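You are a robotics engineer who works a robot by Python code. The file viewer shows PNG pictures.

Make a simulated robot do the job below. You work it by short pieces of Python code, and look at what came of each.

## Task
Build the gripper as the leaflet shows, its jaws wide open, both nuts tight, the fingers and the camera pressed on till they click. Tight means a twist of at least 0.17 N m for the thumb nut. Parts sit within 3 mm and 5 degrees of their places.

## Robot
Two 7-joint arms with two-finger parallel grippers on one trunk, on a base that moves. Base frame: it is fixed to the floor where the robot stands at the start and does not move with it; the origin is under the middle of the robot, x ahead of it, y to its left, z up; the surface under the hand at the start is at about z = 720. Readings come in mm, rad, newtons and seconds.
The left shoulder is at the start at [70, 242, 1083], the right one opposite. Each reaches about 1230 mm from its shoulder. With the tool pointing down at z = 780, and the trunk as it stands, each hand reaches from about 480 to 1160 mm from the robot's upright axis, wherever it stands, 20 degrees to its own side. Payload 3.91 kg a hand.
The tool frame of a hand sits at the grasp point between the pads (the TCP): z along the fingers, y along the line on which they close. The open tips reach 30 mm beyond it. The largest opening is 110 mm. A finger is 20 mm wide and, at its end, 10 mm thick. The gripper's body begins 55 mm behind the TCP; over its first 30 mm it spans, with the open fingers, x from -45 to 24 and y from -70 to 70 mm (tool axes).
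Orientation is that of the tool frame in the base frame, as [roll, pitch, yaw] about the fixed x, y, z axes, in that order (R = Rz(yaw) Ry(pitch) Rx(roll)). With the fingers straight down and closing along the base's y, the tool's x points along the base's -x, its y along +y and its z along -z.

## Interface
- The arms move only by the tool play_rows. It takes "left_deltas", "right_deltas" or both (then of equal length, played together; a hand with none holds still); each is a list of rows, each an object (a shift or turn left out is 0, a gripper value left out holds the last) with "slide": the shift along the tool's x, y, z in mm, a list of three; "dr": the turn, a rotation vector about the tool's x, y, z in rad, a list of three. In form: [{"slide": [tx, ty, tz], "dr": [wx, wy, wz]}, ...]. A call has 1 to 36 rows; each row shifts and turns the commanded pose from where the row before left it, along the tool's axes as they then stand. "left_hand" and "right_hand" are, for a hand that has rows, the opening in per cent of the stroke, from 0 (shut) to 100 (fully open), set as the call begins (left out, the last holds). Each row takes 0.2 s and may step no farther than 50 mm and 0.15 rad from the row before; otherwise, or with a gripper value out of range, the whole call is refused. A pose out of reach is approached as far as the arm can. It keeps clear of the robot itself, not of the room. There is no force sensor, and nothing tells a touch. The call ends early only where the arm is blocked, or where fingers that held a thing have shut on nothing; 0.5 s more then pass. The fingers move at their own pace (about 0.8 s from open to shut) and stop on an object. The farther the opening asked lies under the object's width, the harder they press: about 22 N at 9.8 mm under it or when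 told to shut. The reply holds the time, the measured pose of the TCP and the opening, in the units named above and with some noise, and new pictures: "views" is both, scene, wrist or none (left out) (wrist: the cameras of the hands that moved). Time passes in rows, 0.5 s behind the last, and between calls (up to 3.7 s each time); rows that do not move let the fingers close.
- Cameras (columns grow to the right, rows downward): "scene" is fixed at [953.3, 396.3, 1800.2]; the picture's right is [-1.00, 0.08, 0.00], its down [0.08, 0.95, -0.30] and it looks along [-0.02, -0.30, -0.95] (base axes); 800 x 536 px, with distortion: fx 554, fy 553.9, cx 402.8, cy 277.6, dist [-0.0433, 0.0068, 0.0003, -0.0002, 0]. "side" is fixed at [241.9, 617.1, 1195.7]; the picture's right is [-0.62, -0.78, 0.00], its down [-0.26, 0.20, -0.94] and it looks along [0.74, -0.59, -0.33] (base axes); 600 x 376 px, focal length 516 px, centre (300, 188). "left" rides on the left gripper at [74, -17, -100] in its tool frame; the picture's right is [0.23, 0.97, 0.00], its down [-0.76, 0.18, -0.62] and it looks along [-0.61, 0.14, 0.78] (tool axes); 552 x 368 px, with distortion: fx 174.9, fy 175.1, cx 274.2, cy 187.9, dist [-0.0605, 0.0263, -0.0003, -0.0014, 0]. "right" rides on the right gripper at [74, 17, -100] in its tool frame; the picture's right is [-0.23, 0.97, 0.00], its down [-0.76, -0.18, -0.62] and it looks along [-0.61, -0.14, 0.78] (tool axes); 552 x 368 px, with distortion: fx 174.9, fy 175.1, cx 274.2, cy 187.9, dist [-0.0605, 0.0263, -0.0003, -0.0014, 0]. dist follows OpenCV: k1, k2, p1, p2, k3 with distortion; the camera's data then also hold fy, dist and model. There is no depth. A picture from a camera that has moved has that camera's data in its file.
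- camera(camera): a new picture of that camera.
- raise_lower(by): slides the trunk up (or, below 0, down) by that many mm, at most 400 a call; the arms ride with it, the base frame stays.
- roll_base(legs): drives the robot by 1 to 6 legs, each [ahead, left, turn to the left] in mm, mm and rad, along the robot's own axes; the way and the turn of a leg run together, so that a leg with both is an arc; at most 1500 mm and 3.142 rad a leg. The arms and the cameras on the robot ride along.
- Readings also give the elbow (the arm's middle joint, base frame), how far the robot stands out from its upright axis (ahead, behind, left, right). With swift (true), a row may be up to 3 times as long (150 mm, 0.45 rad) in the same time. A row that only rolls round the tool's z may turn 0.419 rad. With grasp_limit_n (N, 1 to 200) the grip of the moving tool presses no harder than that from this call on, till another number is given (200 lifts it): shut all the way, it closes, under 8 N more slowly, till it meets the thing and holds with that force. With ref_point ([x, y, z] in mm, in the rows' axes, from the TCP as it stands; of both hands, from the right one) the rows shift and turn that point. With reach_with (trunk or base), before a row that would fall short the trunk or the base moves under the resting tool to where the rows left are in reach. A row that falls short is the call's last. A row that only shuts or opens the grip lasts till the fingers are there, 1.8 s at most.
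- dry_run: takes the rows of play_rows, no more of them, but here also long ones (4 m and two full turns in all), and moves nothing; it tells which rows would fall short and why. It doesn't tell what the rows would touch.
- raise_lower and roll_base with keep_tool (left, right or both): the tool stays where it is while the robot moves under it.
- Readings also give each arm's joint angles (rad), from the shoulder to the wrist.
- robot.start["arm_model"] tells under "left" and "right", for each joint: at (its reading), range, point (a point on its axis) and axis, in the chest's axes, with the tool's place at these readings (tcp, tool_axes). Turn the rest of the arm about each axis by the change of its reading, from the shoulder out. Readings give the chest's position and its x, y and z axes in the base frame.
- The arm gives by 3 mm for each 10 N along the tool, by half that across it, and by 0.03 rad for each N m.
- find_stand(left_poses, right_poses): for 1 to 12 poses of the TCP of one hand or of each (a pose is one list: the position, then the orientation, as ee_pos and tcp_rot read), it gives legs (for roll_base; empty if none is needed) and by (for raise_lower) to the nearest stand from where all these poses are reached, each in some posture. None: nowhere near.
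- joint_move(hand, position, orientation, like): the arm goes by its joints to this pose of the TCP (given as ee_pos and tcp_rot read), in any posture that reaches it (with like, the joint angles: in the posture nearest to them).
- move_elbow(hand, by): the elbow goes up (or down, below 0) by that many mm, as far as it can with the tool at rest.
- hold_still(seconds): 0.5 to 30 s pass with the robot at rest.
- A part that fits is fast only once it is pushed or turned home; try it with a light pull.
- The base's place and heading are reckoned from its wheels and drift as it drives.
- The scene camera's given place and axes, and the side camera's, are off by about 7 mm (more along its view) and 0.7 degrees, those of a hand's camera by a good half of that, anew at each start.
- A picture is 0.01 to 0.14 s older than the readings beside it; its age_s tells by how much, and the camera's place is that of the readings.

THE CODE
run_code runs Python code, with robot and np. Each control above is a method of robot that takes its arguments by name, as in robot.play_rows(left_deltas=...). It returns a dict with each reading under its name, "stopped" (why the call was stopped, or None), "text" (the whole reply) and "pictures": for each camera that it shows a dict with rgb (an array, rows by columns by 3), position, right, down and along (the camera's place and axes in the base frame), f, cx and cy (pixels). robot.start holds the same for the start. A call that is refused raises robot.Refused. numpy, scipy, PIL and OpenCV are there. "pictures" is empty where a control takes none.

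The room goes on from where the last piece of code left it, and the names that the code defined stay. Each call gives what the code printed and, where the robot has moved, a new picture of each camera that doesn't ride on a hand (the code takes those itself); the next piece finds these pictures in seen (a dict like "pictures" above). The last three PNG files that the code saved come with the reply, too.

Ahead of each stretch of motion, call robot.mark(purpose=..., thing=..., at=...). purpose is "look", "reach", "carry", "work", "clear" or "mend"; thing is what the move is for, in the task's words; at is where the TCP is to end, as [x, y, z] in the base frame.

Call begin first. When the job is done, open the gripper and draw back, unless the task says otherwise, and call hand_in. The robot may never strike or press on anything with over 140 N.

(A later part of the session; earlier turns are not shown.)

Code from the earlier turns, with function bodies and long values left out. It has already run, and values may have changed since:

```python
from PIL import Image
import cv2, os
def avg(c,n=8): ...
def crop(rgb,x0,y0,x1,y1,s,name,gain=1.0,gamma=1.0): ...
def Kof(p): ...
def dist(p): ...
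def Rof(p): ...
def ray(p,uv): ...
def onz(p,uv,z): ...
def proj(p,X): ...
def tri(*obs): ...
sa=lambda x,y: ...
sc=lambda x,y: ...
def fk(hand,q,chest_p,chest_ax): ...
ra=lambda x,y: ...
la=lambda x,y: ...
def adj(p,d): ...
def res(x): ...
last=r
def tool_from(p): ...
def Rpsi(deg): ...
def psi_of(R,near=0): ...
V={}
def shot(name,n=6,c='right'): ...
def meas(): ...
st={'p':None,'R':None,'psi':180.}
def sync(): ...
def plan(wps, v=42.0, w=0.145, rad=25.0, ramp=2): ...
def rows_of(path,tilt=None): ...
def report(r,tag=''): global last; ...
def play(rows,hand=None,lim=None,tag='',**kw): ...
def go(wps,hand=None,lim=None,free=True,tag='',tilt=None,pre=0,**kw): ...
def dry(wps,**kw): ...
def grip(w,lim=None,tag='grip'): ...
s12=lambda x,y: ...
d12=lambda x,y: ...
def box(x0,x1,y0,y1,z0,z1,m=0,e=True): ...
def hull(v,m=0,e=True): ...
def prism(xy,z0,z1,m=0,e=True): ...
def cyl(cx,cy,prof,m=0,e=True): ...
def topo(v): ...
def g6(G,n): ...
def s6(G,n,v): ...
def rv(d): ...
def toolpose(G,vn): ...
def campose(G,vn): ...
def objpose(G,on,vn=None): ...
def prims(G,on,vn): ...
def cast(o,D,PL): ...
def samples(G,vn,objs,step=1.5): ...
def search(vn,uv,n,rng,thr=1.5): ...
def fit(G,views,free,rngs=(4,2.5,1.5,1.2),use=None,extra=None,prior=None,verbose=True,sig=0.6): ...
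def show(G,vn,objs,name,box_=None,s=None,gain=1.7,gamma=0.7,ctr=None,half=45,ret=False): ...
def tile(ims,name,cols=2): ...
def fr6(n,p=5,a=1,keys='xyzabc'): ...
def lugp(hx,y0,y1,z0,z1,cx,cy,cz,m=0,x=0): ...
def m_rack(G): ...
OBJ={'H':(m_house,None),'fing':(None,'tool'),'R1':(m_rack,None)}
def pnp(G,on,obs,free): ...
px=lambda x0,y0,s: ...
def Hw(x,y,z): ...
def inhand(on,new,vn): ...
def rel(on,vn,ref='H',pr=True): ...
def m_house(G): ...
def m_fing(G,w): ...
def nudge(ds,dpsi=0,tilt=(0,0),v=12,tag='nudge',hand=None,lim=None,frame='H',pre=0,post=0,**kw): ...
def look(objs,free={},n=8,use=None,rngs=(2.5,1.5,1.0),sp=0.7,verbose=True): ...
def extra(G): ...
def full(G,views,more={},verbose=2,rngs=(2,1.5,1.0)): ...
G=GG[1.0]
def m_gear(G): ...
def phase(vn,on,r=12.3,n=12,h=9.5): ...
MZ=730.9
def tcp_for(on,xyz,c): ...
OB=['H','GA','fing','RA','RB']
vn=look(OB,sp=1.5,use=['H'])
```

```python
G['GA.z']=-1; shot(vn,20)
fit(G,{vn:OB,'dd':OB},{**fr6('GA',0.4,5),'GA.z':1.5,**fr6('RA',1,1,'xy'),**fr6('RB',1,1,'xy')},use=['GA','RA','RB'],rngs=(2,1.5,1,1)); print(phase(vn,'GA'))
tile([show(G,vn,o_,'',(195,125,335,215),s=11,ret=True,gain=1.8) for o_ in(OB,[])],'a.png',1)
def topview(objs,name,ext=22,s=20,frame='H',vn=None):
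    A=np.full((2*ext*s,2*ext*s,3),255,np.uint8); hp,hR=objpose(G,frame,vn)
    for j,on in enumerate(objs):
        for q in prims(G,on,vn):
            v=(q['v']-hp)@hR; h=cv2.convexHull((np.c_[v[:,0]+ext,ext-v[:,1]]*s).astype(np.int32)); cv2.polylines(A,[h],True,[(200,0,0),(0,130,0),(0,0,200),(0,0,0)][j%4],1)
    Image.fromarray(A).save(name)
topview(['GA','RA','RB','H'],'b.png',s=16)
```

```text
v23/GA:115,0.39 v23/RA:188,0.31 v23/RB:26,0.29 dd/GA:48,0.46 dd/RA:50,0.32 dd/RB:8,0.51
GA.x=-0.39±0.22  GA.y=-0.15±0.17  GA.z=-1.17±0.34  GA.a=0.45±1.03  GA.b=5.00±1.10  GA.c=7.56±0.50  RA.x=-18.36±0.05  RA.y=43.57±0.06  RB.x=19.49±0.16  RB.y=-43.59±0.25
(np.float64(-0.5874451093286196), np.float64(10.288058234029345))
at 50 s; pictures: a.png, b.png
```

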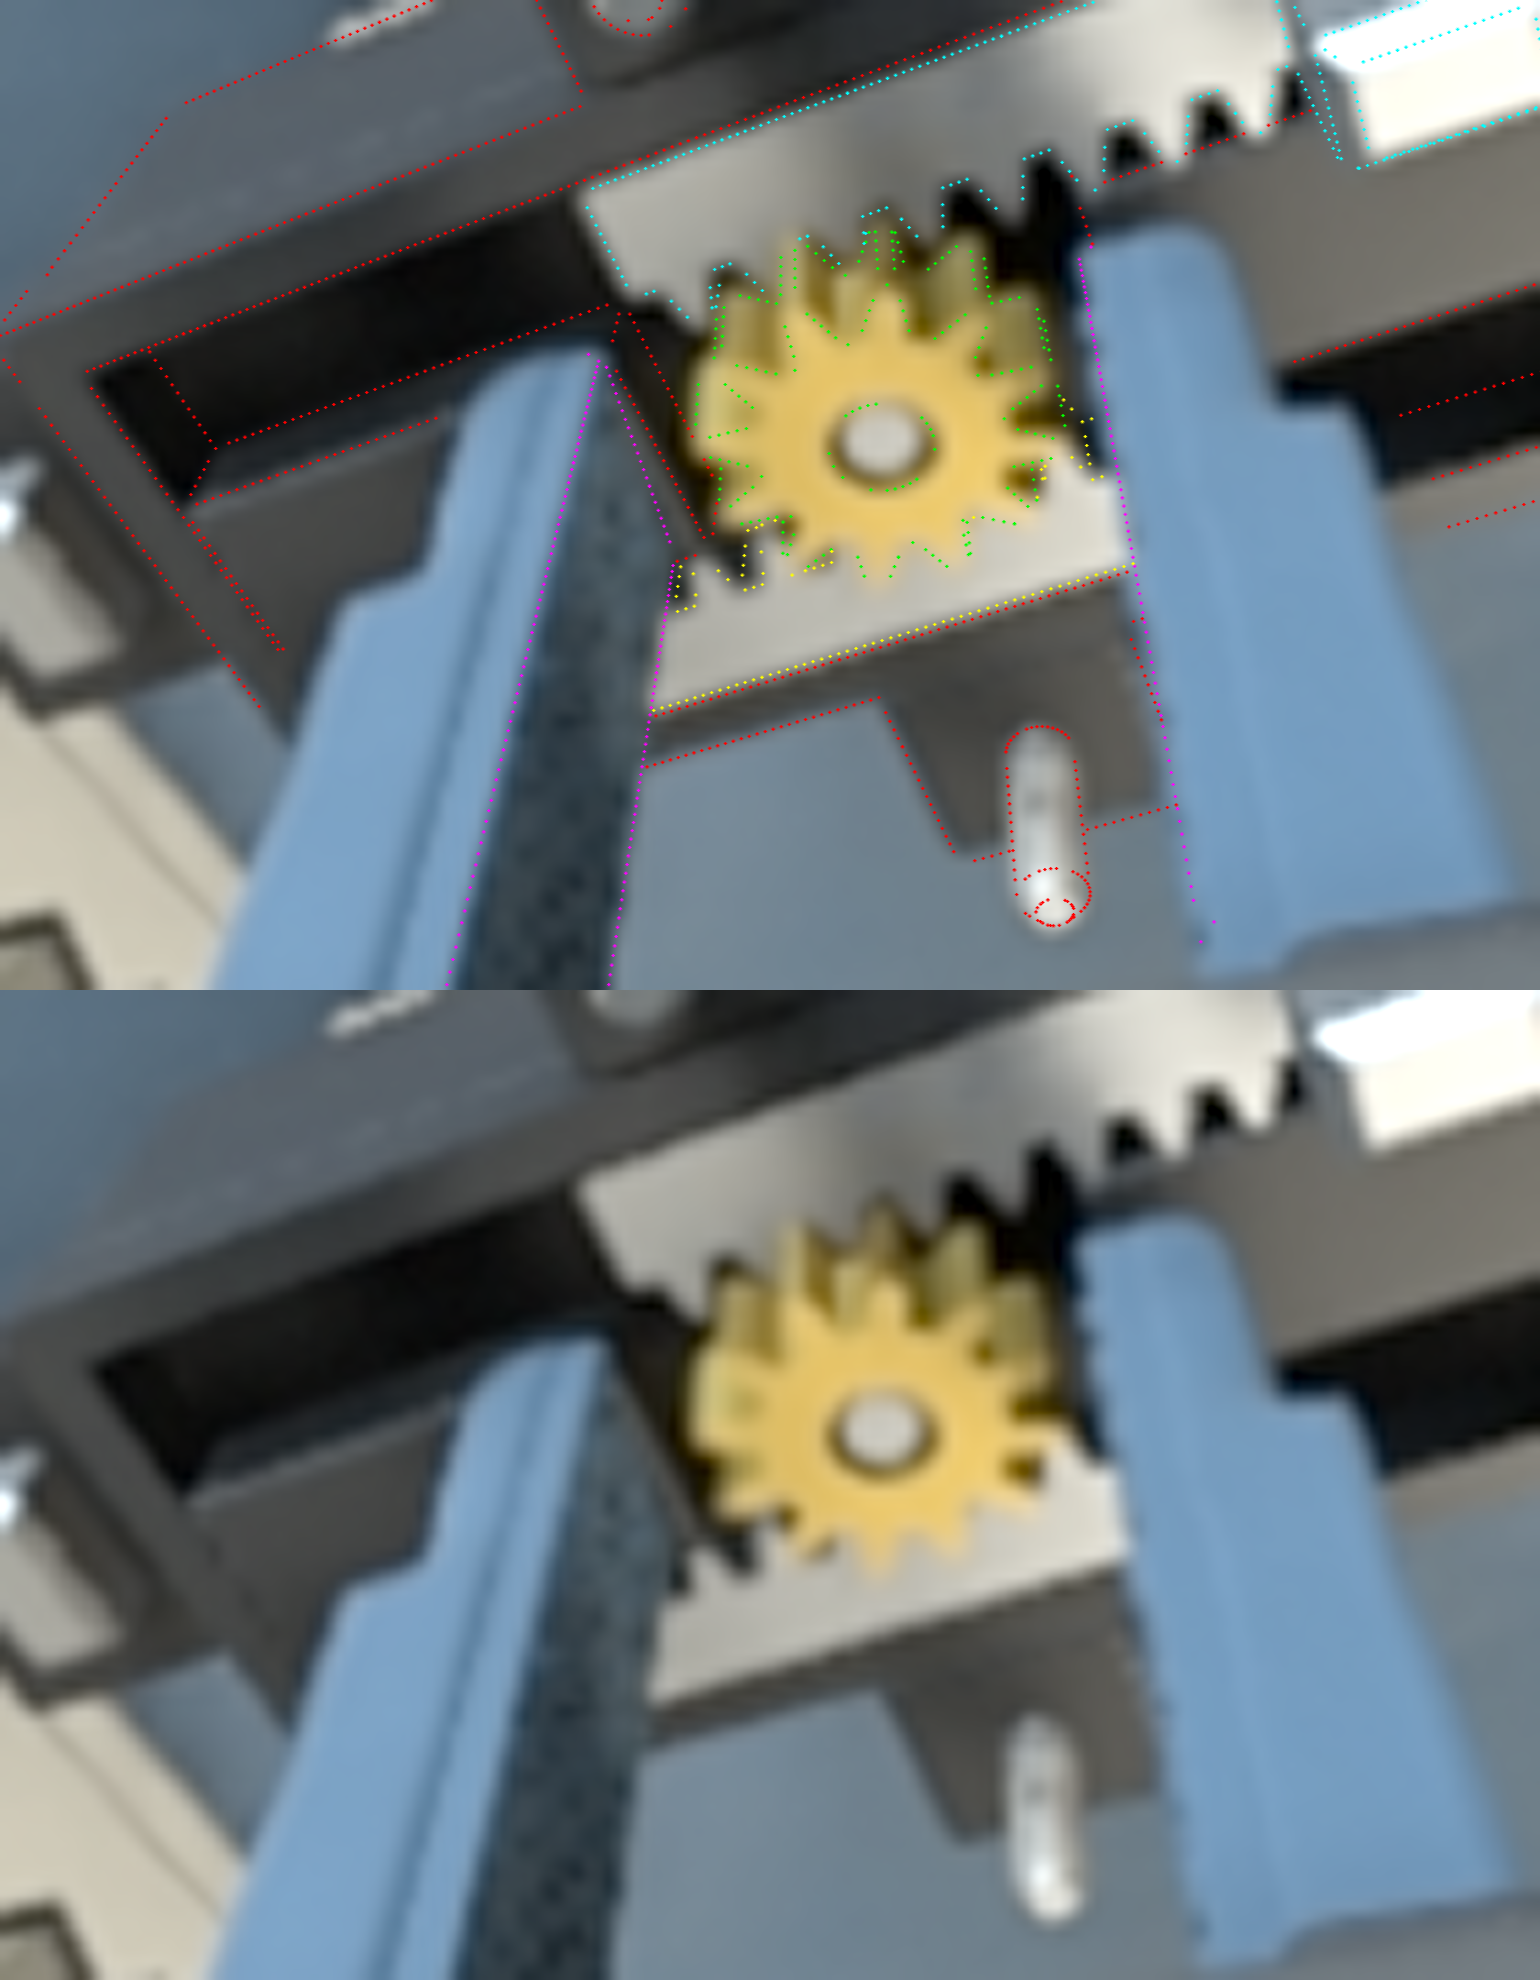

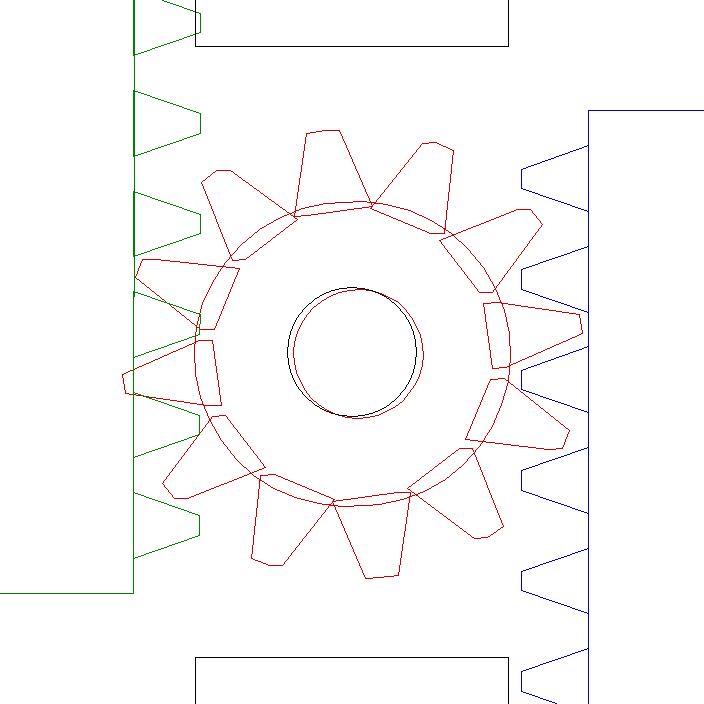

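```python
robot.mark(purpose="mend",thing="first rack (ease it outward so the pinion drops into mesh)",at=[float(x) for x in Hw(-19.5,43.6,34)])
p=st['p']; tg=Hw(-18.4,43.6,34.5)
go([((p[0],p[1],860),st['psi']),((tg[0],tg[1],860),183.7),(tg,183.7)],tag='toLug',free=False,v=22,rad=5)
vn=look(OB,sp=1.5,use=['H'],verbose=False); e=rel('fing',vn)
show(G,vn,OB,'a.png',(180,90,380,225),5)
```

```text
toLug[7] t=52.0 stop=None p=[846.79 -83.5  835.31] psi=183.25 err=[ 2.28 -1.65 -0.51] erot(mrad)=[ 1.33 -1.22  7.8 ] ee-p=[-0.69 -0.2   0.79] w=35.9 j7=-1.855 elbow=[702.5, -497.3, 1285.9]
fing in H @v24: [-17.64  40.93   4.68   0.08   0.11 179.57]
a.png v24 origin 180 90 scale 5
at 52 s; pictures: scene, side, a.png
```

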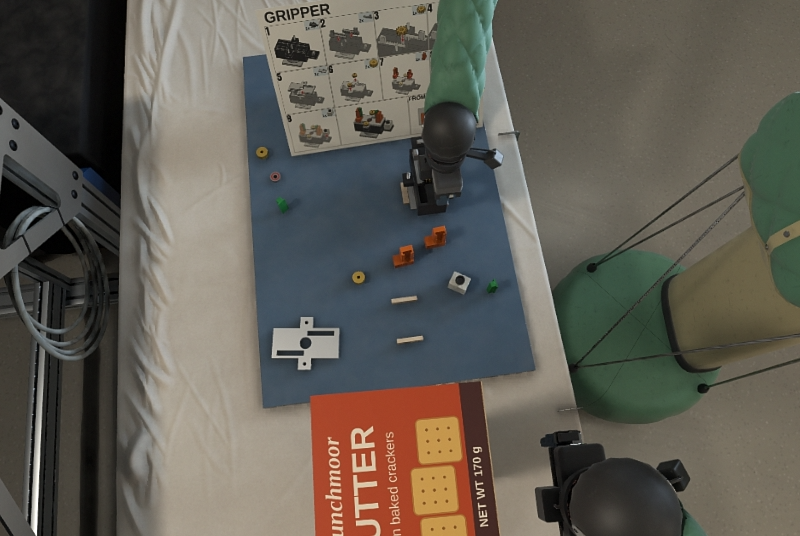

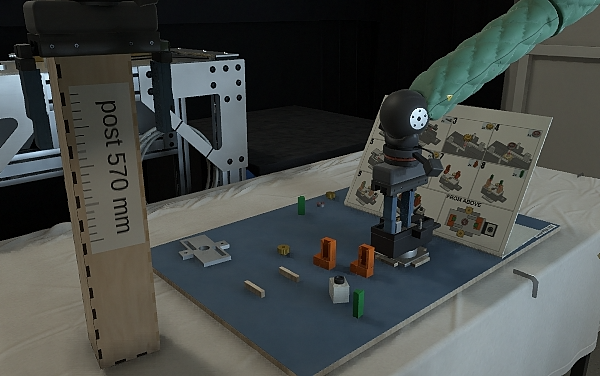

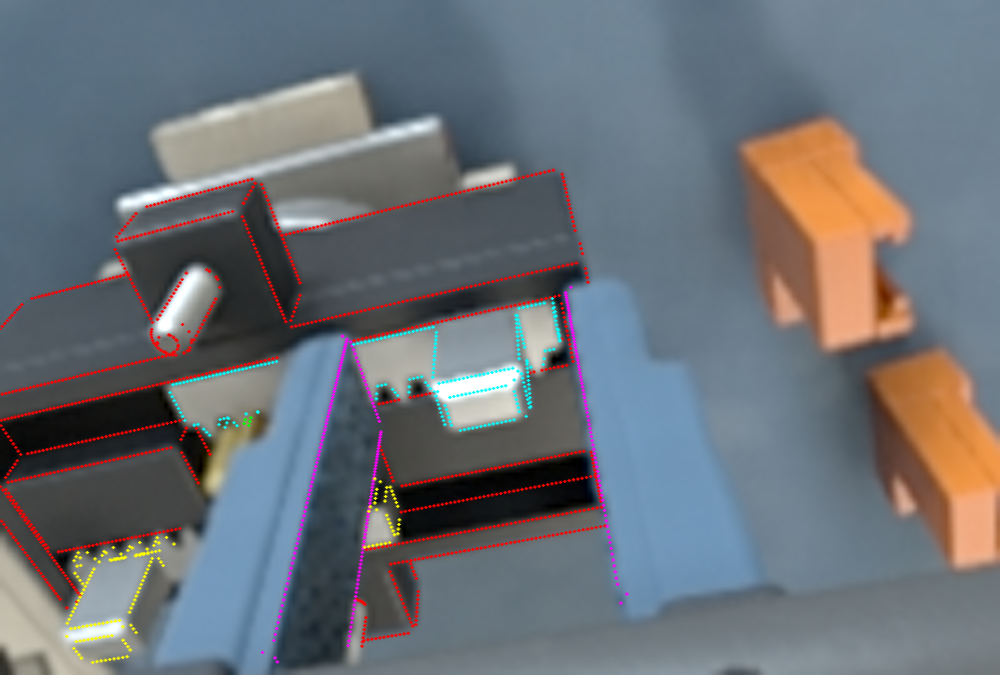

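```python
nudge([0,2.2,0],0.2,v=2,hand=20,post=1)
vn=look(OB,{**fr6('RB',1,1,'xyc')},sp=1.5,use=['H','RB']); e=rel('fing',vn)
nudge([0,(43.45-e[1])*0.8,0],0,v=2,hand=0,post=2)
vn=look(OB,{**fr6('RA',1,1,'xyc')},sp=1.5,use=['H','RA']); e=rel('fing',vn)
nudge([-1.6,0,0],0,v=1,post=2)
vn=look(OB,{**fr6('RA',1,1,'xyc')},sp=1.5,use=['H','RA']); e=rel('fing',vn); shot('dd',6,'side'); V['dd']['with']=vn
tile([show(G,vn,[],'',(185,130,325,225),6,ret=True),show(G,'dd',[],'',ctr='GA',half=25,s=11,ret=True)],'a.png')
```

```text
nudge[3] t=52.9 stop=None p=[846.66 -80.4  836.41] psi=183.79 err=[ 2.29 -0.75  0.59] erot(mrad)=[2.2  0.35 1.99] ee-p=[-2.26  0.6   0.39] w=20.1 j7=-1.861 elbow=[702.8, -493.9, 1283.4]
v25/H:488,0.35 v25/RB:91,0.36
v25.x=-1.36±0.12  v25.y=-1.07±0.12  v25.z=0.58±0.20  v25.a=-0.00±0.07  v25.b=-0.04±0.07  v25.c=0.08±0.05  RB.x=19.57±0.17  RB.y=-44.11±0.19  RB.c=179.71±0.63
fing in H @v25: [ -17.58   43.86    5.67    0.13    0.02 -179.92]
nudge[1] t=54.1 stop=None p=[846.67 -80.54 836.15] psi=183.78 err=[ 2.28 -0.57  0.33] erot(mrad)=[2.54 1.26 2.08] ee-p=[-2.27  0.54  0.45] w=13.2 j7=-1.862 elbow=[702.8, -493.9, 1283.4]
v26/H:474,0.35 v26/RA:87,0.28
v26.x=-1.32±0.12  v26.y=-0.84±0.11  v26.z=0.64±0.20  v26.a=-0.02±0.07  v26.b=-0.03±0.07  v26.c=0.09±0.05  RA.x=-18.23±0.14  RA.y=44.00±0.14  RA.c=-0.35±0.22
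fing in H @v26: [ -17.56   43.92    5.47    0.16   -0.04 -179.91]
nudge[3] t=55.2 stop=None p=[845.44 -79.26 837.56] psi=183.93 err=[2.65 0.82 1.73] erot(mrad)=[ 3.01 -4.1  -0.47] ee-p=[-2.14 -0.14  0.54] w=13.2 j7=-1.852 elbow=[704.9, -492.5, 1282.9]
v27/H:487,0.35 v27/RA:60,0.33
v27.x=-1.43±0.12  v27.y=-1.26±0.10  v27.z=0.03±0.19  v27.a=0.02±0.07  v27.b=-0.02±0.07  v27.c=0.05±0.06  RA.x=-18.99±0.15  RA.y=44.49±0.17  RA.c=-0.32±0.32
fing in H @v27: [ -18.68   44.87    6.27    0.15    0.25 -179.81]
at 55 s; pictures: scene, side, a.png
```

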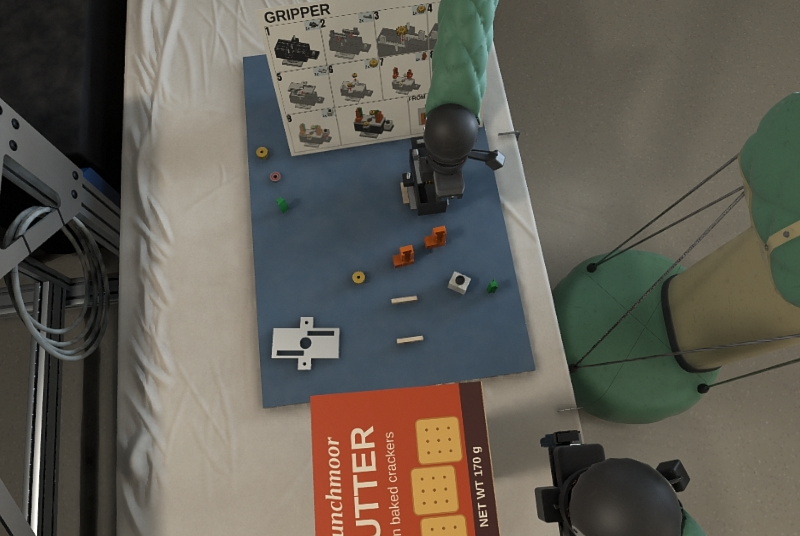

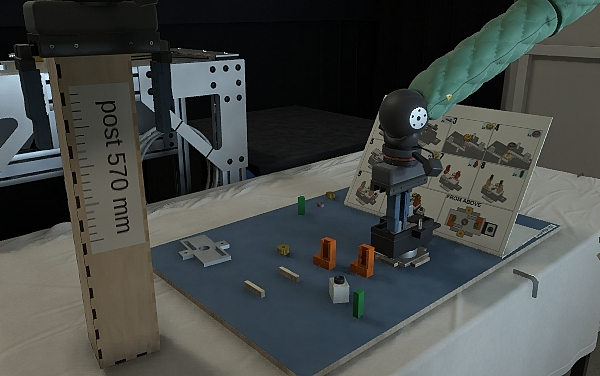

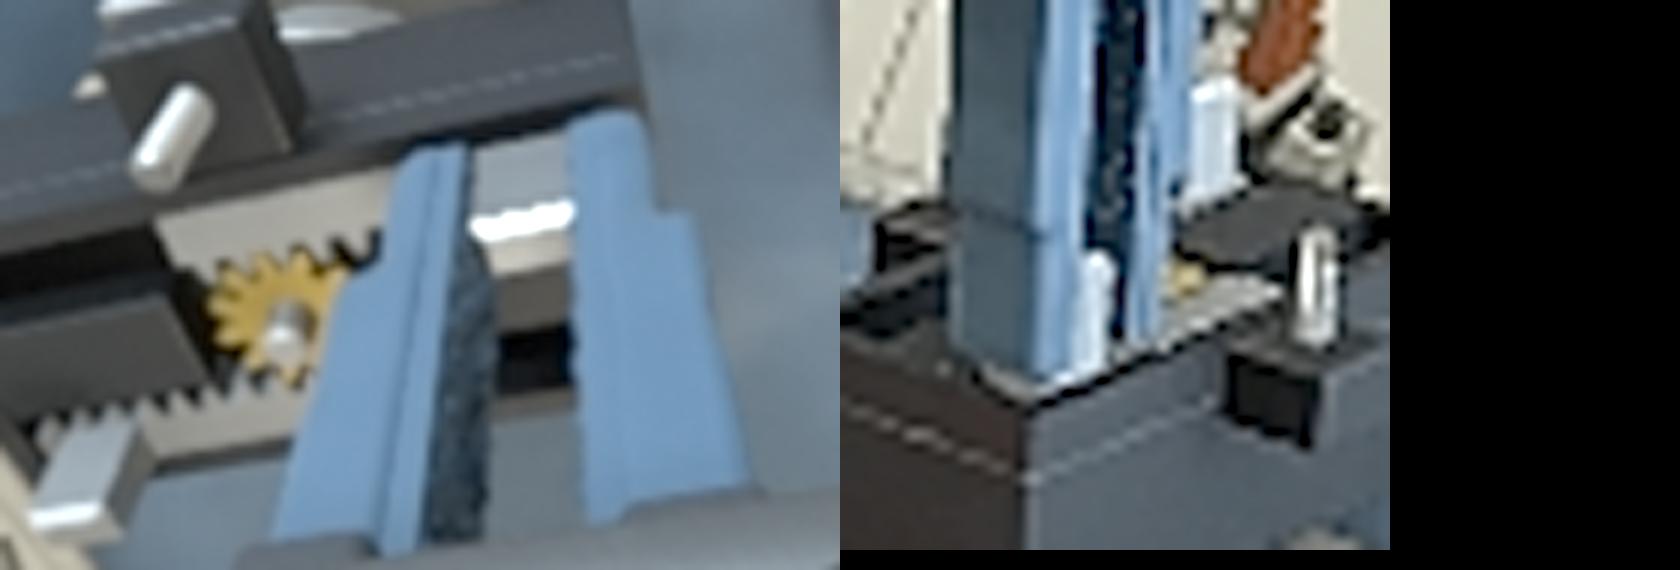

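```python
s6(G,'GA',[0,0,-10.4,0,0,4])
fit(G,{vn:OB},{'GA.z':1.5,'GA.c':5,**fr6('RB',1,1,'xy')},use=['GA','RB'],rngs=(2,1.5,1,1))
def m_bear(G): return [cyl(0,0,[(G['b.r'],0),(G['b.r'],G['b.h'])]),cyl(0,0,[(G['b.rb'],G['b.h']-1),(G['b.rb'],G['b.h']+.02)],1)]
G.update({'b.r':11,'b.h':7,'b.rb':4.2}); OBJ['BE']=(m_bear,None); s6(G,'BE',[1182,-180.2,MZ,0,0,0])
st['p']=st['p']+[0.7,0,0.5]
robot.mark(purpose="clear",thing="first rack",at=[844,-80,885])
grip(26,tag='open')
robot.mark(purpose="reach",thing="bearing",at=[1182,-180,762.5])
p=st['p']; W=[((p[0],p[1],890),st['psi']),((1182,-180.2,865),150),((1182,-180.2,780),150)]
dry(W)
go(W,hand=36,tag='toBearing',free=False,ramp=3)
vn=look(['BE','fing'],fr6('BE',3,5,'xy'),sp=0.3,rngs=(4,2.5,1.5,1)); rel('fing',vn,'BE')
tile([show(G,vn,o_,'',ctr='BE',half=30,s=11,ret=True,gain=1.3) for o_ in (['BE','fing'],[])],'a.png'); show(G,vn,[],'b.png',(0,0,552,260),3,gain=1.3)
```

```text
v27/GA:36,0.33 v27/RB:87,0.32
GA.z=-10.46±0.29  GA.c=3.65±1.04  RB.x=19.55±0.15  RB.y=-43.99±0.15
open t=55.8 stop=None p=[843.54 -80.4  837.76] psi=183.93 err=[ 0.05 -0.32  1.43] erot(mrad)=[-3.52 -5.59 -0.48] ee-p=[ 0.36  1.   -0.96] w=25.9 j7=-1.855 elbow=[702.1, -496.8, 1283.7]
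14 every row is in reach
toBearing[15] t=59.3 stop=None p=[1182.01 -181.36  780.14] psi=150.13 err=[ 0.01 -1.16  0.14] erot(mrad)=[-4.26 -1.58 -2.35] ee-p=[-0.31  0.06  0.06] w=36.1 j7=-2.075 elbow=[771.2, -382.1, 1210.2]
v28/BE:49,0.44 v28/fing:123,0.31
v28.x=-0.01±0.30  v28.y=-0.00±0.30  v28.z=0.01±0.30  v28.a=-0.00±0.08  v28.b=0.00±0.08  v28.c=0.00±0.08  BE.x=1182.98±0.36  BE.y=-179.82±0.35
fing in BE @v28: [ -0.88  -1.45  19.25  -0.24   0.09 150.13]
b.png v28 origin 0 0 scale 3
at 59 s; pictures: scene, side, a.png, b.png
```

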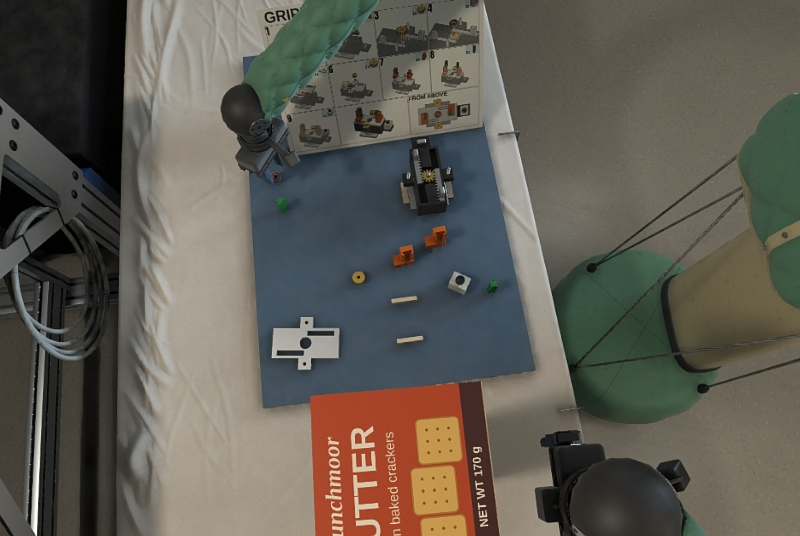

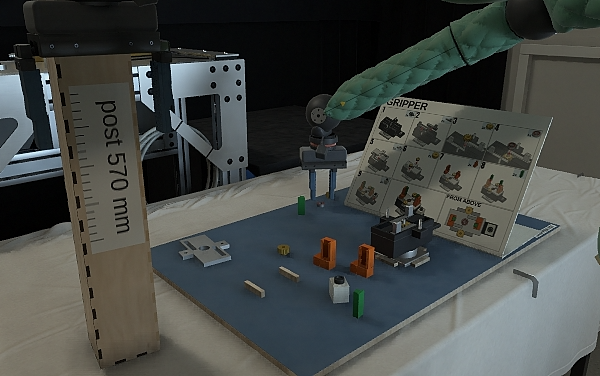

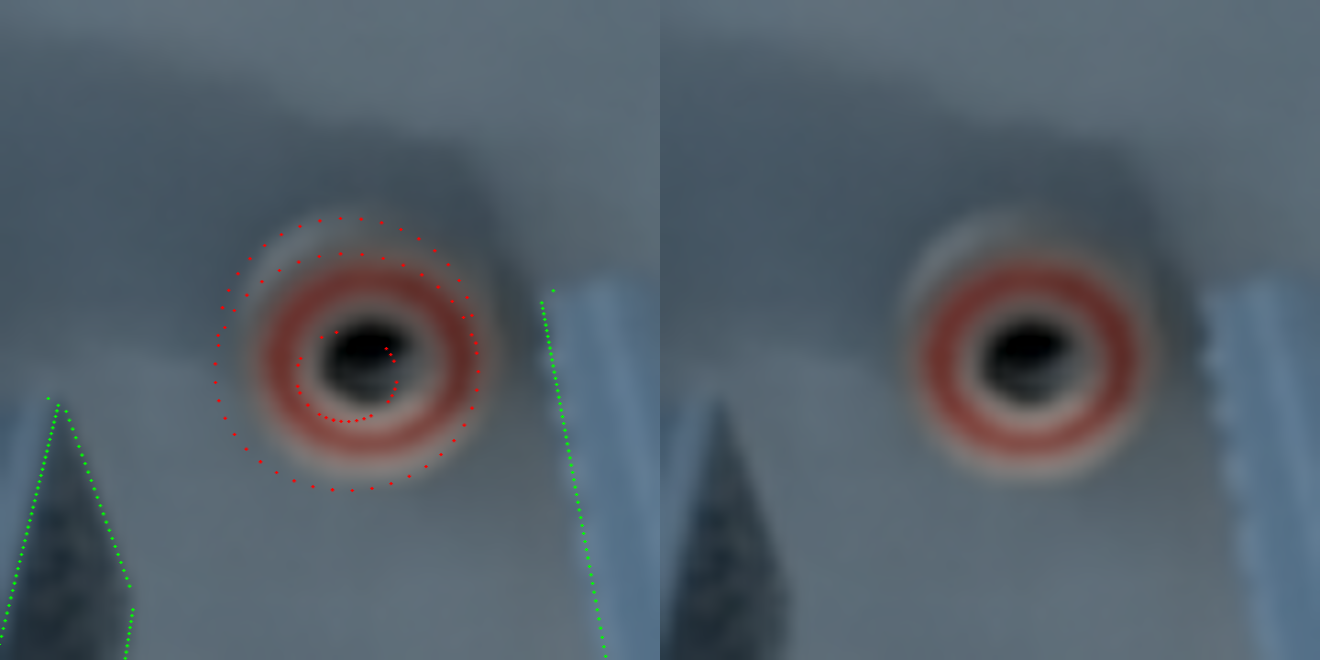

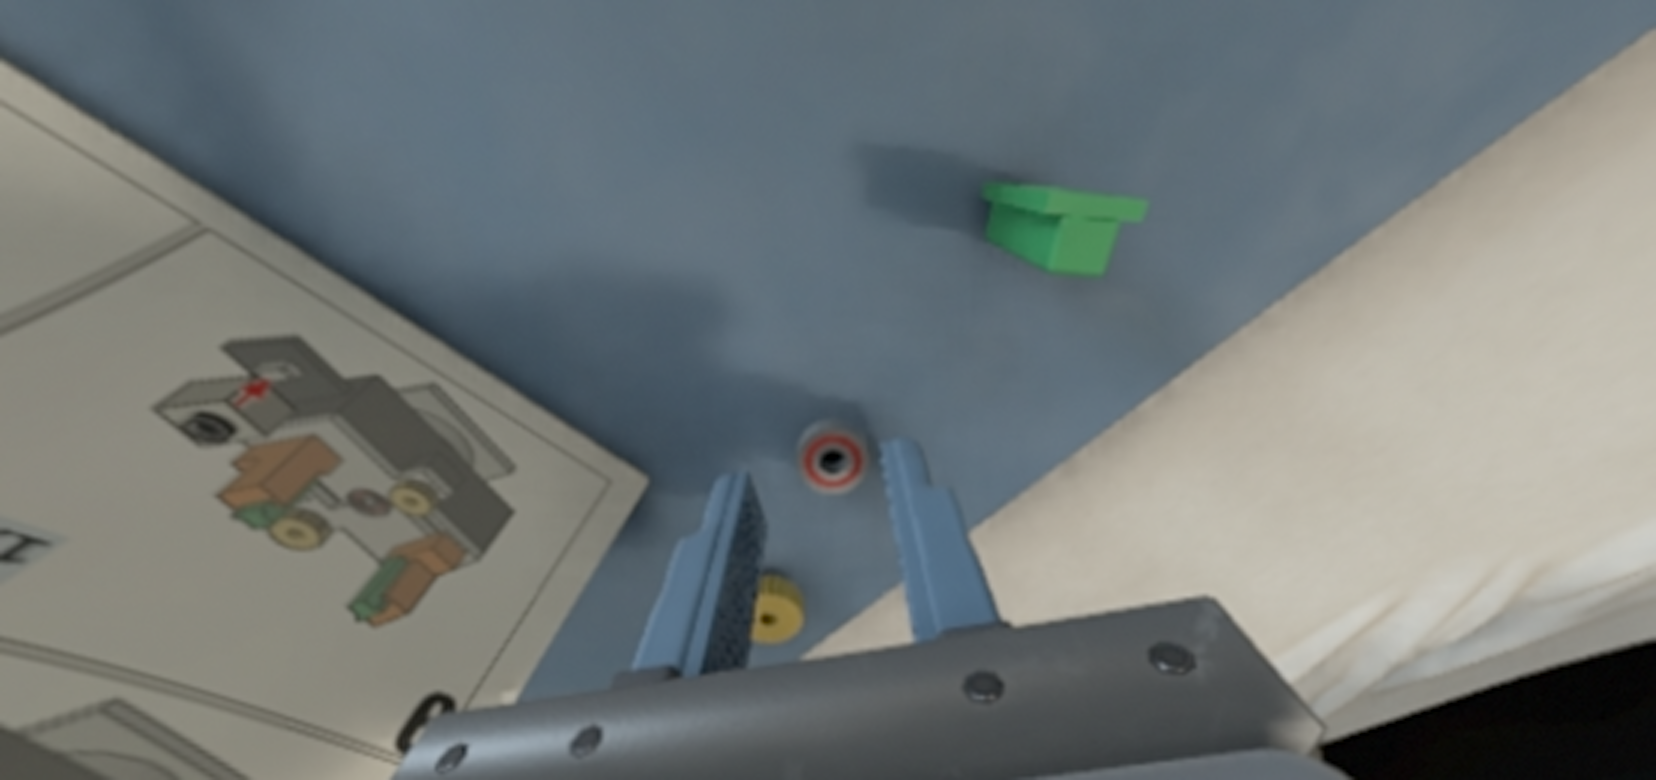

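```python
def m_bear(G):
    h=G['b.h']; return [cyl(0,0,[(G['b.r'],0),(G['b.r'],h)]),cyl(0,0,[(G['b.r2'],h-1),(G['b.r2'],h+.01)],2),cyl(0,0,[(G['b.r3'],h-1),(G['b.r3'],h+.02)],3),cyl(0,0,[(G['b.rb'],h-1),(G['b.rb'],h+.03)],1)]
G['b.r2']=9.2; G['b.r3']=6.3; OBJ['BE']=(m_bear,None); vBE=vn
G['BE.x'],G['BE.y'],_=onz(campose(G,vn),px(0,0,3)(833,460),MZ+7)
fit(G,{vn:['BE','fing']},{**fr6('BE',3,5,'xy'),'b.r2':.5,'b.r3':.5,'b.rb':.5},rngs=(1.5,1,1),use=['BE']); e=rel('fing',vn,'BE')
nudge([[-e[0],-e[1],-3],[-e[0],-e[1],2.0-e[2]]],0,v=10,frame='BE',hand=32,post=1)
vn=look(['BE','fing'],sp=1.0,rngs=(1.5,1.5,1,1)); e=rel('fing',vn,'BE')
tile([show(G,vn,o_,'',ctr='BE',half=30,s=9,ret=True,gain=1.3) for o_ in (['BE','fing'],[])],'a.png')
```

```text
v28/BE:132,0.18
BE.x=1183.42±0.08  BE.y=-177.58±0.08  b.r2=8.88±0.10  b.r3=6.31±0.10  b.rb=4.01±0.13
fing in BE @v28: [ -1.32  -3.7   19.25  -0.24   0.09 150.13]
nudge[3] t=60.3 stop=None p=[1183.21 -175.78  763.1 ] psi=150.16 err=[-0.11  0.73  0.35] erot(mrad)=[-4.65 -1.08 -2.83] ee-p=[0.09 0.08 1.1 ] w=32.4 j7=-2.082 elbow=[778.0, -371.4, 1198.8]
v29/BE:148,0.18 v29/fing:121,0.38
v29.x=-0.02±0.24  v29.y=-1.15±0.24  v29.z=0.58±0.55  v29.a=-0.00±0.08  v29.b=-0.00±0.08  v29.c=-0.00±0.08
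fing in BE @v29: [ -0.14   0.76   2.78  -0.26   0.07 150.16]
at 60 s; pictures: scene, side, a.png
```

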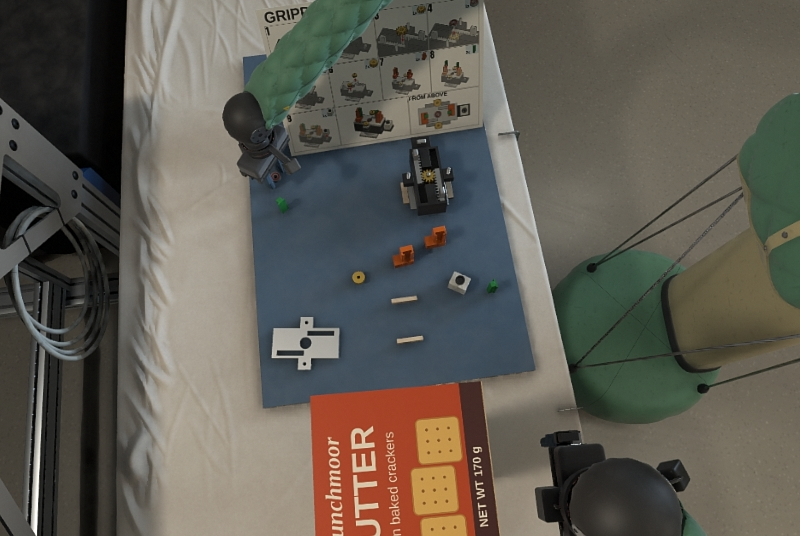

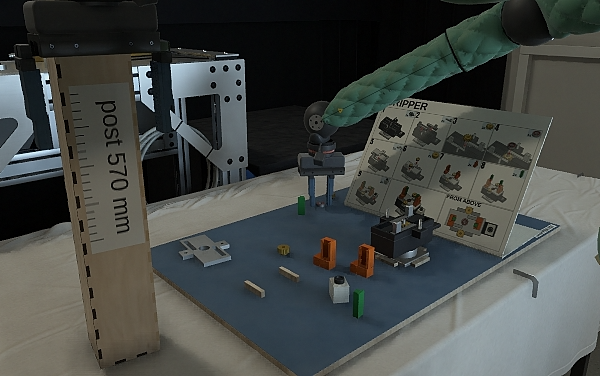

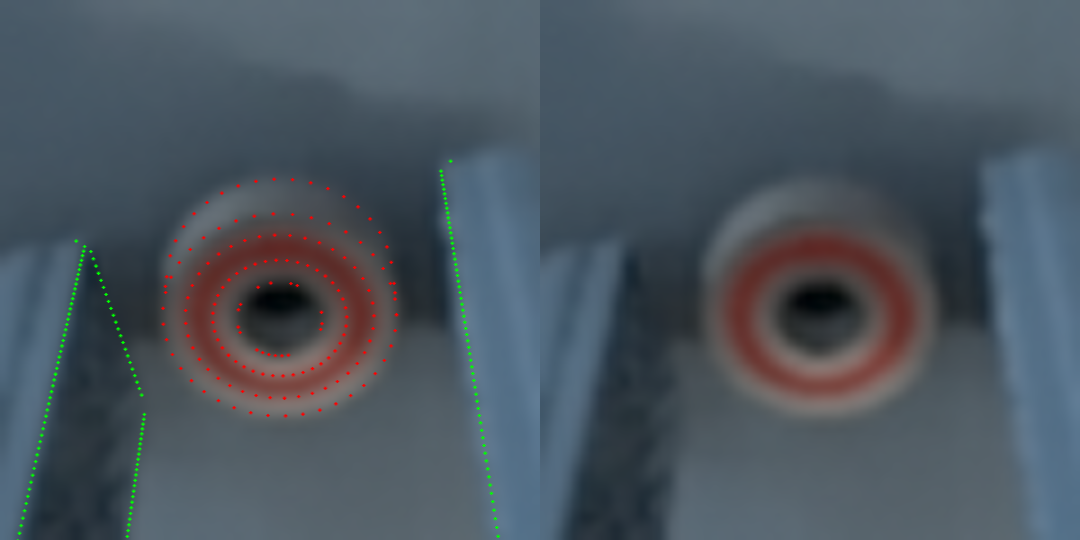

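```python
inhand('BE','TB',vn); G['TB.y']=-0.2; G['TB.z']+=1.0; G['TB.a']=G['TB.b']=0
nudge([0,-0.5,-1.1],0,v=2,frame='BE',hand=0,post=1); assert 19<last['right_gripper_width']<23
tg,ps_=tcp_for('TB',(0,0,11.5),150-G['H.c']+G['TB.c']); print(tg,ps_)
robot.mark(purpose="carry",thing="bearing",at=[float(x) for x in tg-[0,0,11]])
p=st['p']
go([((p[0],p[1],850),150),((tg[0]+60,tg[1]-10,875),150),((tg[0],tg[1],872),150),(tg,150)],tag='over',free=False,ramp=3,rad=20)
OB=['H','TB','fing','RA','RB','GA']
vn=look(OB,{**fr6('TB',0.7,1,'xyz'),**fr6('RA',0.7,0.5,'xy'),**fr6('RB',0.7,0.5,'xy'),'GA.c':3},rngs=(2,2,1.5,1),sp=1.2); rel('TB',vn)
shot('dd',8,'side'); V['dd']['with']=vn
tile([show(G,vn,OB,'',ctr='TB',half=50,s=8,ret=True,gain=1.5),show(G,'dd',OB,'',ctr='TB',half=25,s=15,ret=True)],'a.png')
```

```text
TB [  -0.49    0.6    -2.78   -0.2     0.19 -150.16]
nudge[2] t=61.5 stop=None p=[1185.1  -177.75  761.98] psi=150.16 err=[ 1.78 -0.75  0.34] erot(mrad)=[-1.71 -1.54 -2.84] ee-p=[-1.8   1.15  0.42] w=21.0 j7=-2.086 elbow=[774.4, -372.6, 1202.0]
[ 865.22 -124.06  844.6 ] 150.0
over[14] t=64.8 stop=None p=[ 865.99 -124.52  845.85] psi=150.12 err=[ 0.77 -0.46  1.25] erot(mrad)=[-1.48  0.3  -2.1 ] ee-p=[-1.79 -0.98  2.65] w=21.0 j7=-1.381 elbow=[679.6, -519.0, 1295.6]
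v30/H:622,0.27 v30/TB:130,0.27 v30/fing:111,0.27 v30/RA:98,0.47 v30/RB:26,0.32 v30/GA:47,0.34
v30.x=-0.29±0.07  v30.y=-1.43±0.08  v30.z=1.57±0.14  v30.a=-0.00±0.07  v30.b=-0.05±0.07  v30.c=0.03±0.04  TB.x=-0.41±0.28  TB.y=-0.17±0.11  TB.z=-1.72±0.49  RA.x=-19.30±0.09  RA.y=43.60±0.12  RB.x=19.51±0.27  RB.y=-43.82±0.22  GA.c=4.65±0.67
TB in H @v30: [ 0.31 -1.85 14.37  0.08 -0.08 -3.8 ]
at 65 s; pictures: scene, side, a.png
```

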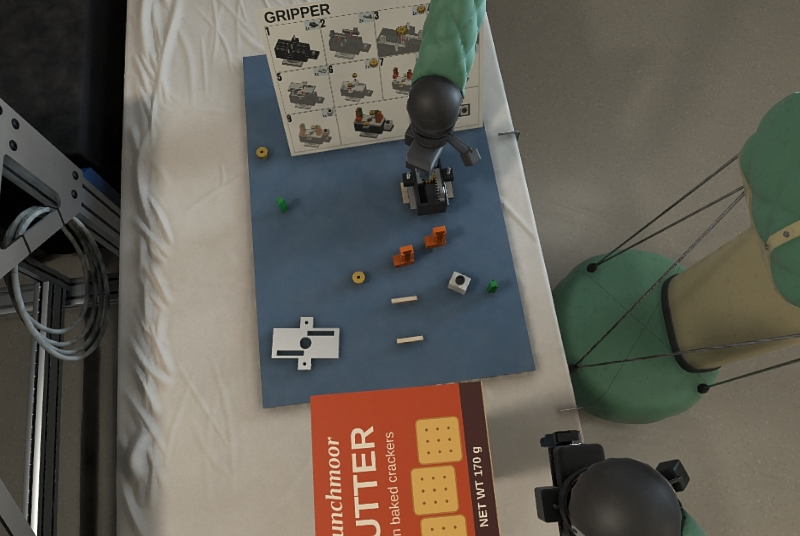

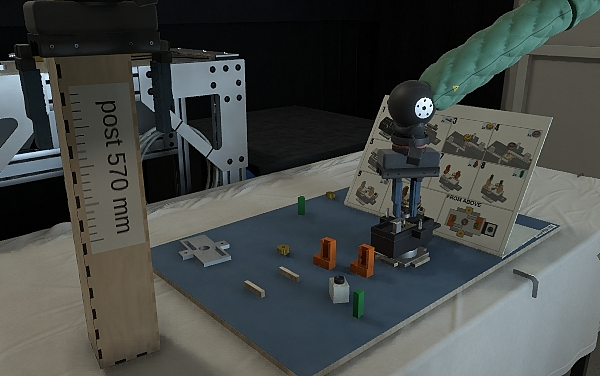

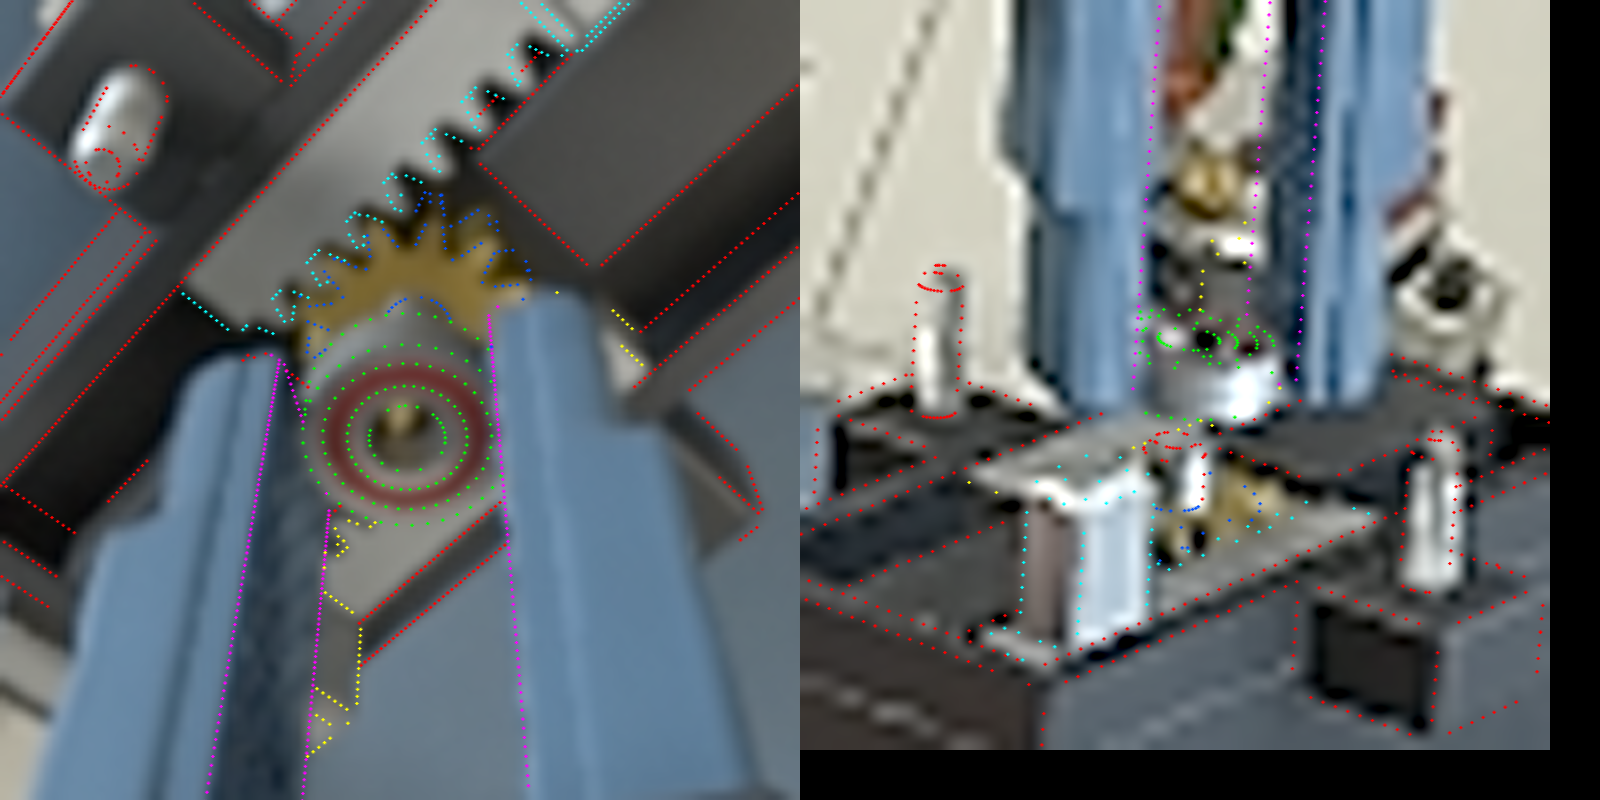

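```python
def servo(on,tgt,OB,tol=0.5,maxit=3,gain=0.8,yaw=None,ytol=0.4,free={},use=None,e=None):
    global vn
    if e is None: e=rel(on,vn,pr=False)
    for it in range(maxit):
        d=(np.array(tgt)-e[:3]); dy=0 if yaw is None else (yaw-e[5]+180)%360-180
        if np.hypot(*d[:2])<tol and abs(dy)<ytol and d[2]>-2.0: return e,True
        nudge(d*[gain,gain,0.8 if d[2]<0 else 0],dy*gain,v=2.5,post=2)
        vn=look(OB,free,sp=1.2,verbose=False,rngs=(3,2,1.5,1),use=use); e=rel(on,vn)
    d=(np.array(tgt)-e[:3]); dy=0 if yaw is None else (yaw-e[5]+180)%360-180
    return e,bool(np.hypot(*d[:2])<tol and abs(dy)<ytol)
e,ok=servo('TB',(0,0,9.2),OB,0.55,use=['H'],gain=0.7)
if ok:
    d=-e[:2]*0.6
    nudge([[*d,-0.7],[*d,2-e[2]]],0.0,v=2,post=1)
    vn=look(OB,{**fr6('TB',1,8,'xyzab')},sp=1.2,use=['H','TB']); e=rel('TB',vn); rel('fing',vn)
shot('dd',6,'side'); V['dd']['with']=vn
tile([show(G,vn,[],'',ctr='TB',half=35,s=9,ret=True,gain=1.5),show(G,'dd',[],'',ctr='TB',half=25,s=12,ret=True)],'a.png')
```

```text
nudge[3] t=65.8 stop=None p=[ 864.44 -125.9   841.77] psi=150.04 err=[-0.48 -3.12  1.3 ] erot(mrad)=[-2.92 -0.23 -0.73] ee-p=[-0.24  2.2   2.23] w=21.0 j7=-1.377 elbow=[680.8, -521.1, 1291.6]
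TB in H @v31: [-0.99 -0.64  9.71  0.12 -0.13 -3.8 ]
nudge[1] t=66.5 stop=None p=[ 866.36 -123.14  840.95] psi=150.07 err=[ 0.77 -0.84  0.89] erot(mrad)=[-2.88 -1.34 -1.15] ee-p=[-2.36 -0.26  1.35] w=21.0 j7=-1.375 elbow=[680.7, -516.6, 1290.9]
TB in H @v32: [-0.77  0.24  8.52  0.1  -0.17 -3.79]
nudge[1] t=67.2 stop=None p=[ 866.26 -123.22  840.95] psi=150.07 err=[ 0.13 -0.8   0.89] erot(mrad)=[-2.97 -1.29 -1.17] ee-p=[-2.26 -0.18  1.35] w=21.0 j7=-1.375 elbow=[680.7, -516.6, 1290.9]
TB in H @v33: [-0.85  0.21  8.54  0.1  -0.17 -3.78]
at 67 s; pictures: scene, side, a.png
```

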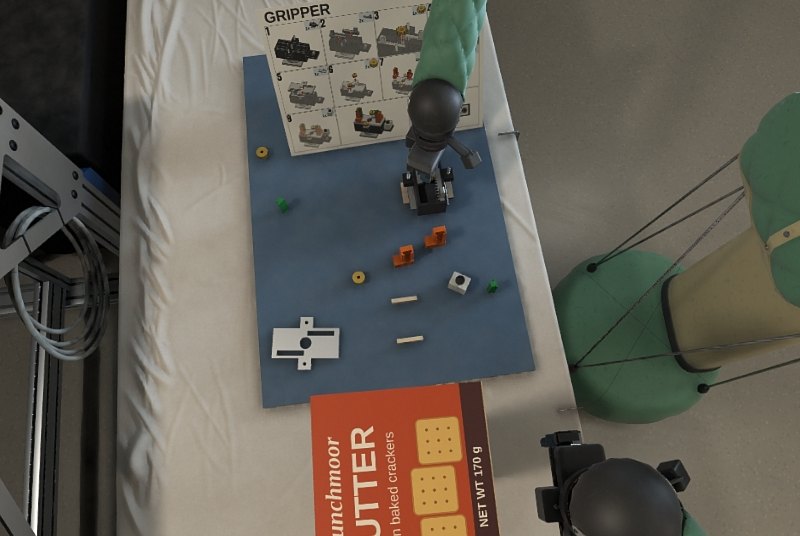

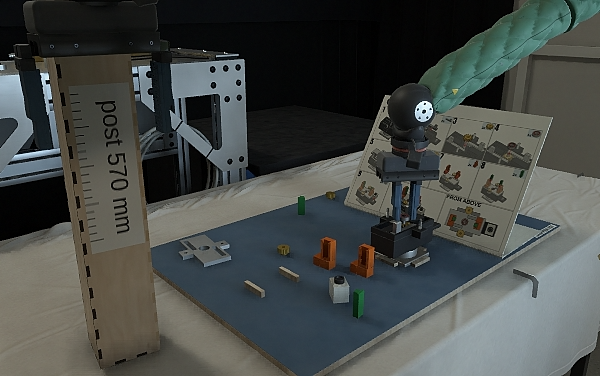

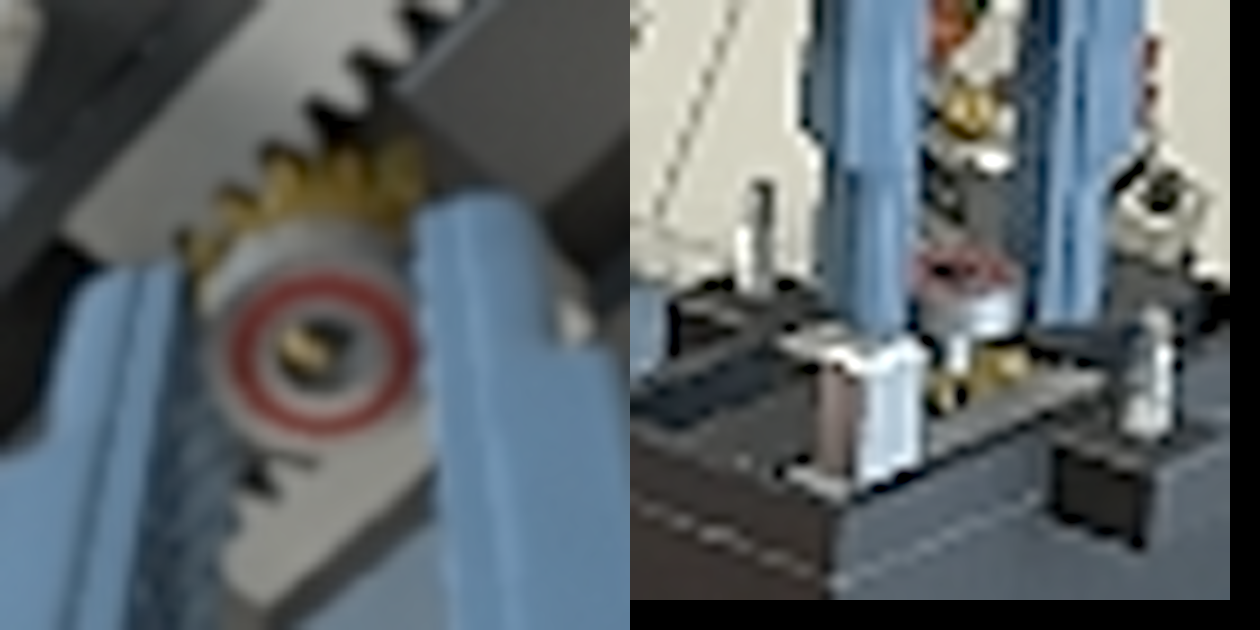

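```python
nudge([0,-0.1,-6.5],0.0,v=1.6,post=1)
vn=look(OB,{**fr6('TB',1,8,'xyzab')},sp=1.2,use=['H','TB']); e=rel('TB',vn); rel('fing',vn)
shot('dd',6,'side'); V['dd']['with']=vn
tile([show(G,vn,[],'',ctr='TB',half=35,s=9,ret=True,gain=1.5),show(G,'dd',[],'',ctr='TB',half=25,s=12,ret=True)],'a.png')
```

```text
nudge[6] t=68.8 stop=None p=[ 866.34 -124.07  833.37] psi=150.14 err=[ 0.2  -1.54 -0.19] erot(mrad)=[-2.49 -2.82 -2.53] ee-p=[-1.14  0.97  0.43] w=21.0 j7=-1.375 elbow=[681.0, -517.7, 1285.9]
v34/H:628,0.27 v34/TB:133,0.24
v34.x=-1.25±0.06  v34.y=0.20±0.06  v34.z=1.12±0.12  v34.a=0.02±0.07  v34.b=-0.03±0.07  v34.c=0.04±0.04  TB.x=-0.03±0.46  TB.y=-0.02±0.24  TB.z=-1.20±0.67  TB.a=-2.03±1.49  TB.b=1.77±1.34
TB in H @v34: [-0.48  0.34  1.96 -1.97  1.52 -3.79]
fing in H @v34: [ -0.52   0.34   3.16  -0.18   0.18 146.4 ]
at 69 s; pictures: scene, side, a.png
```

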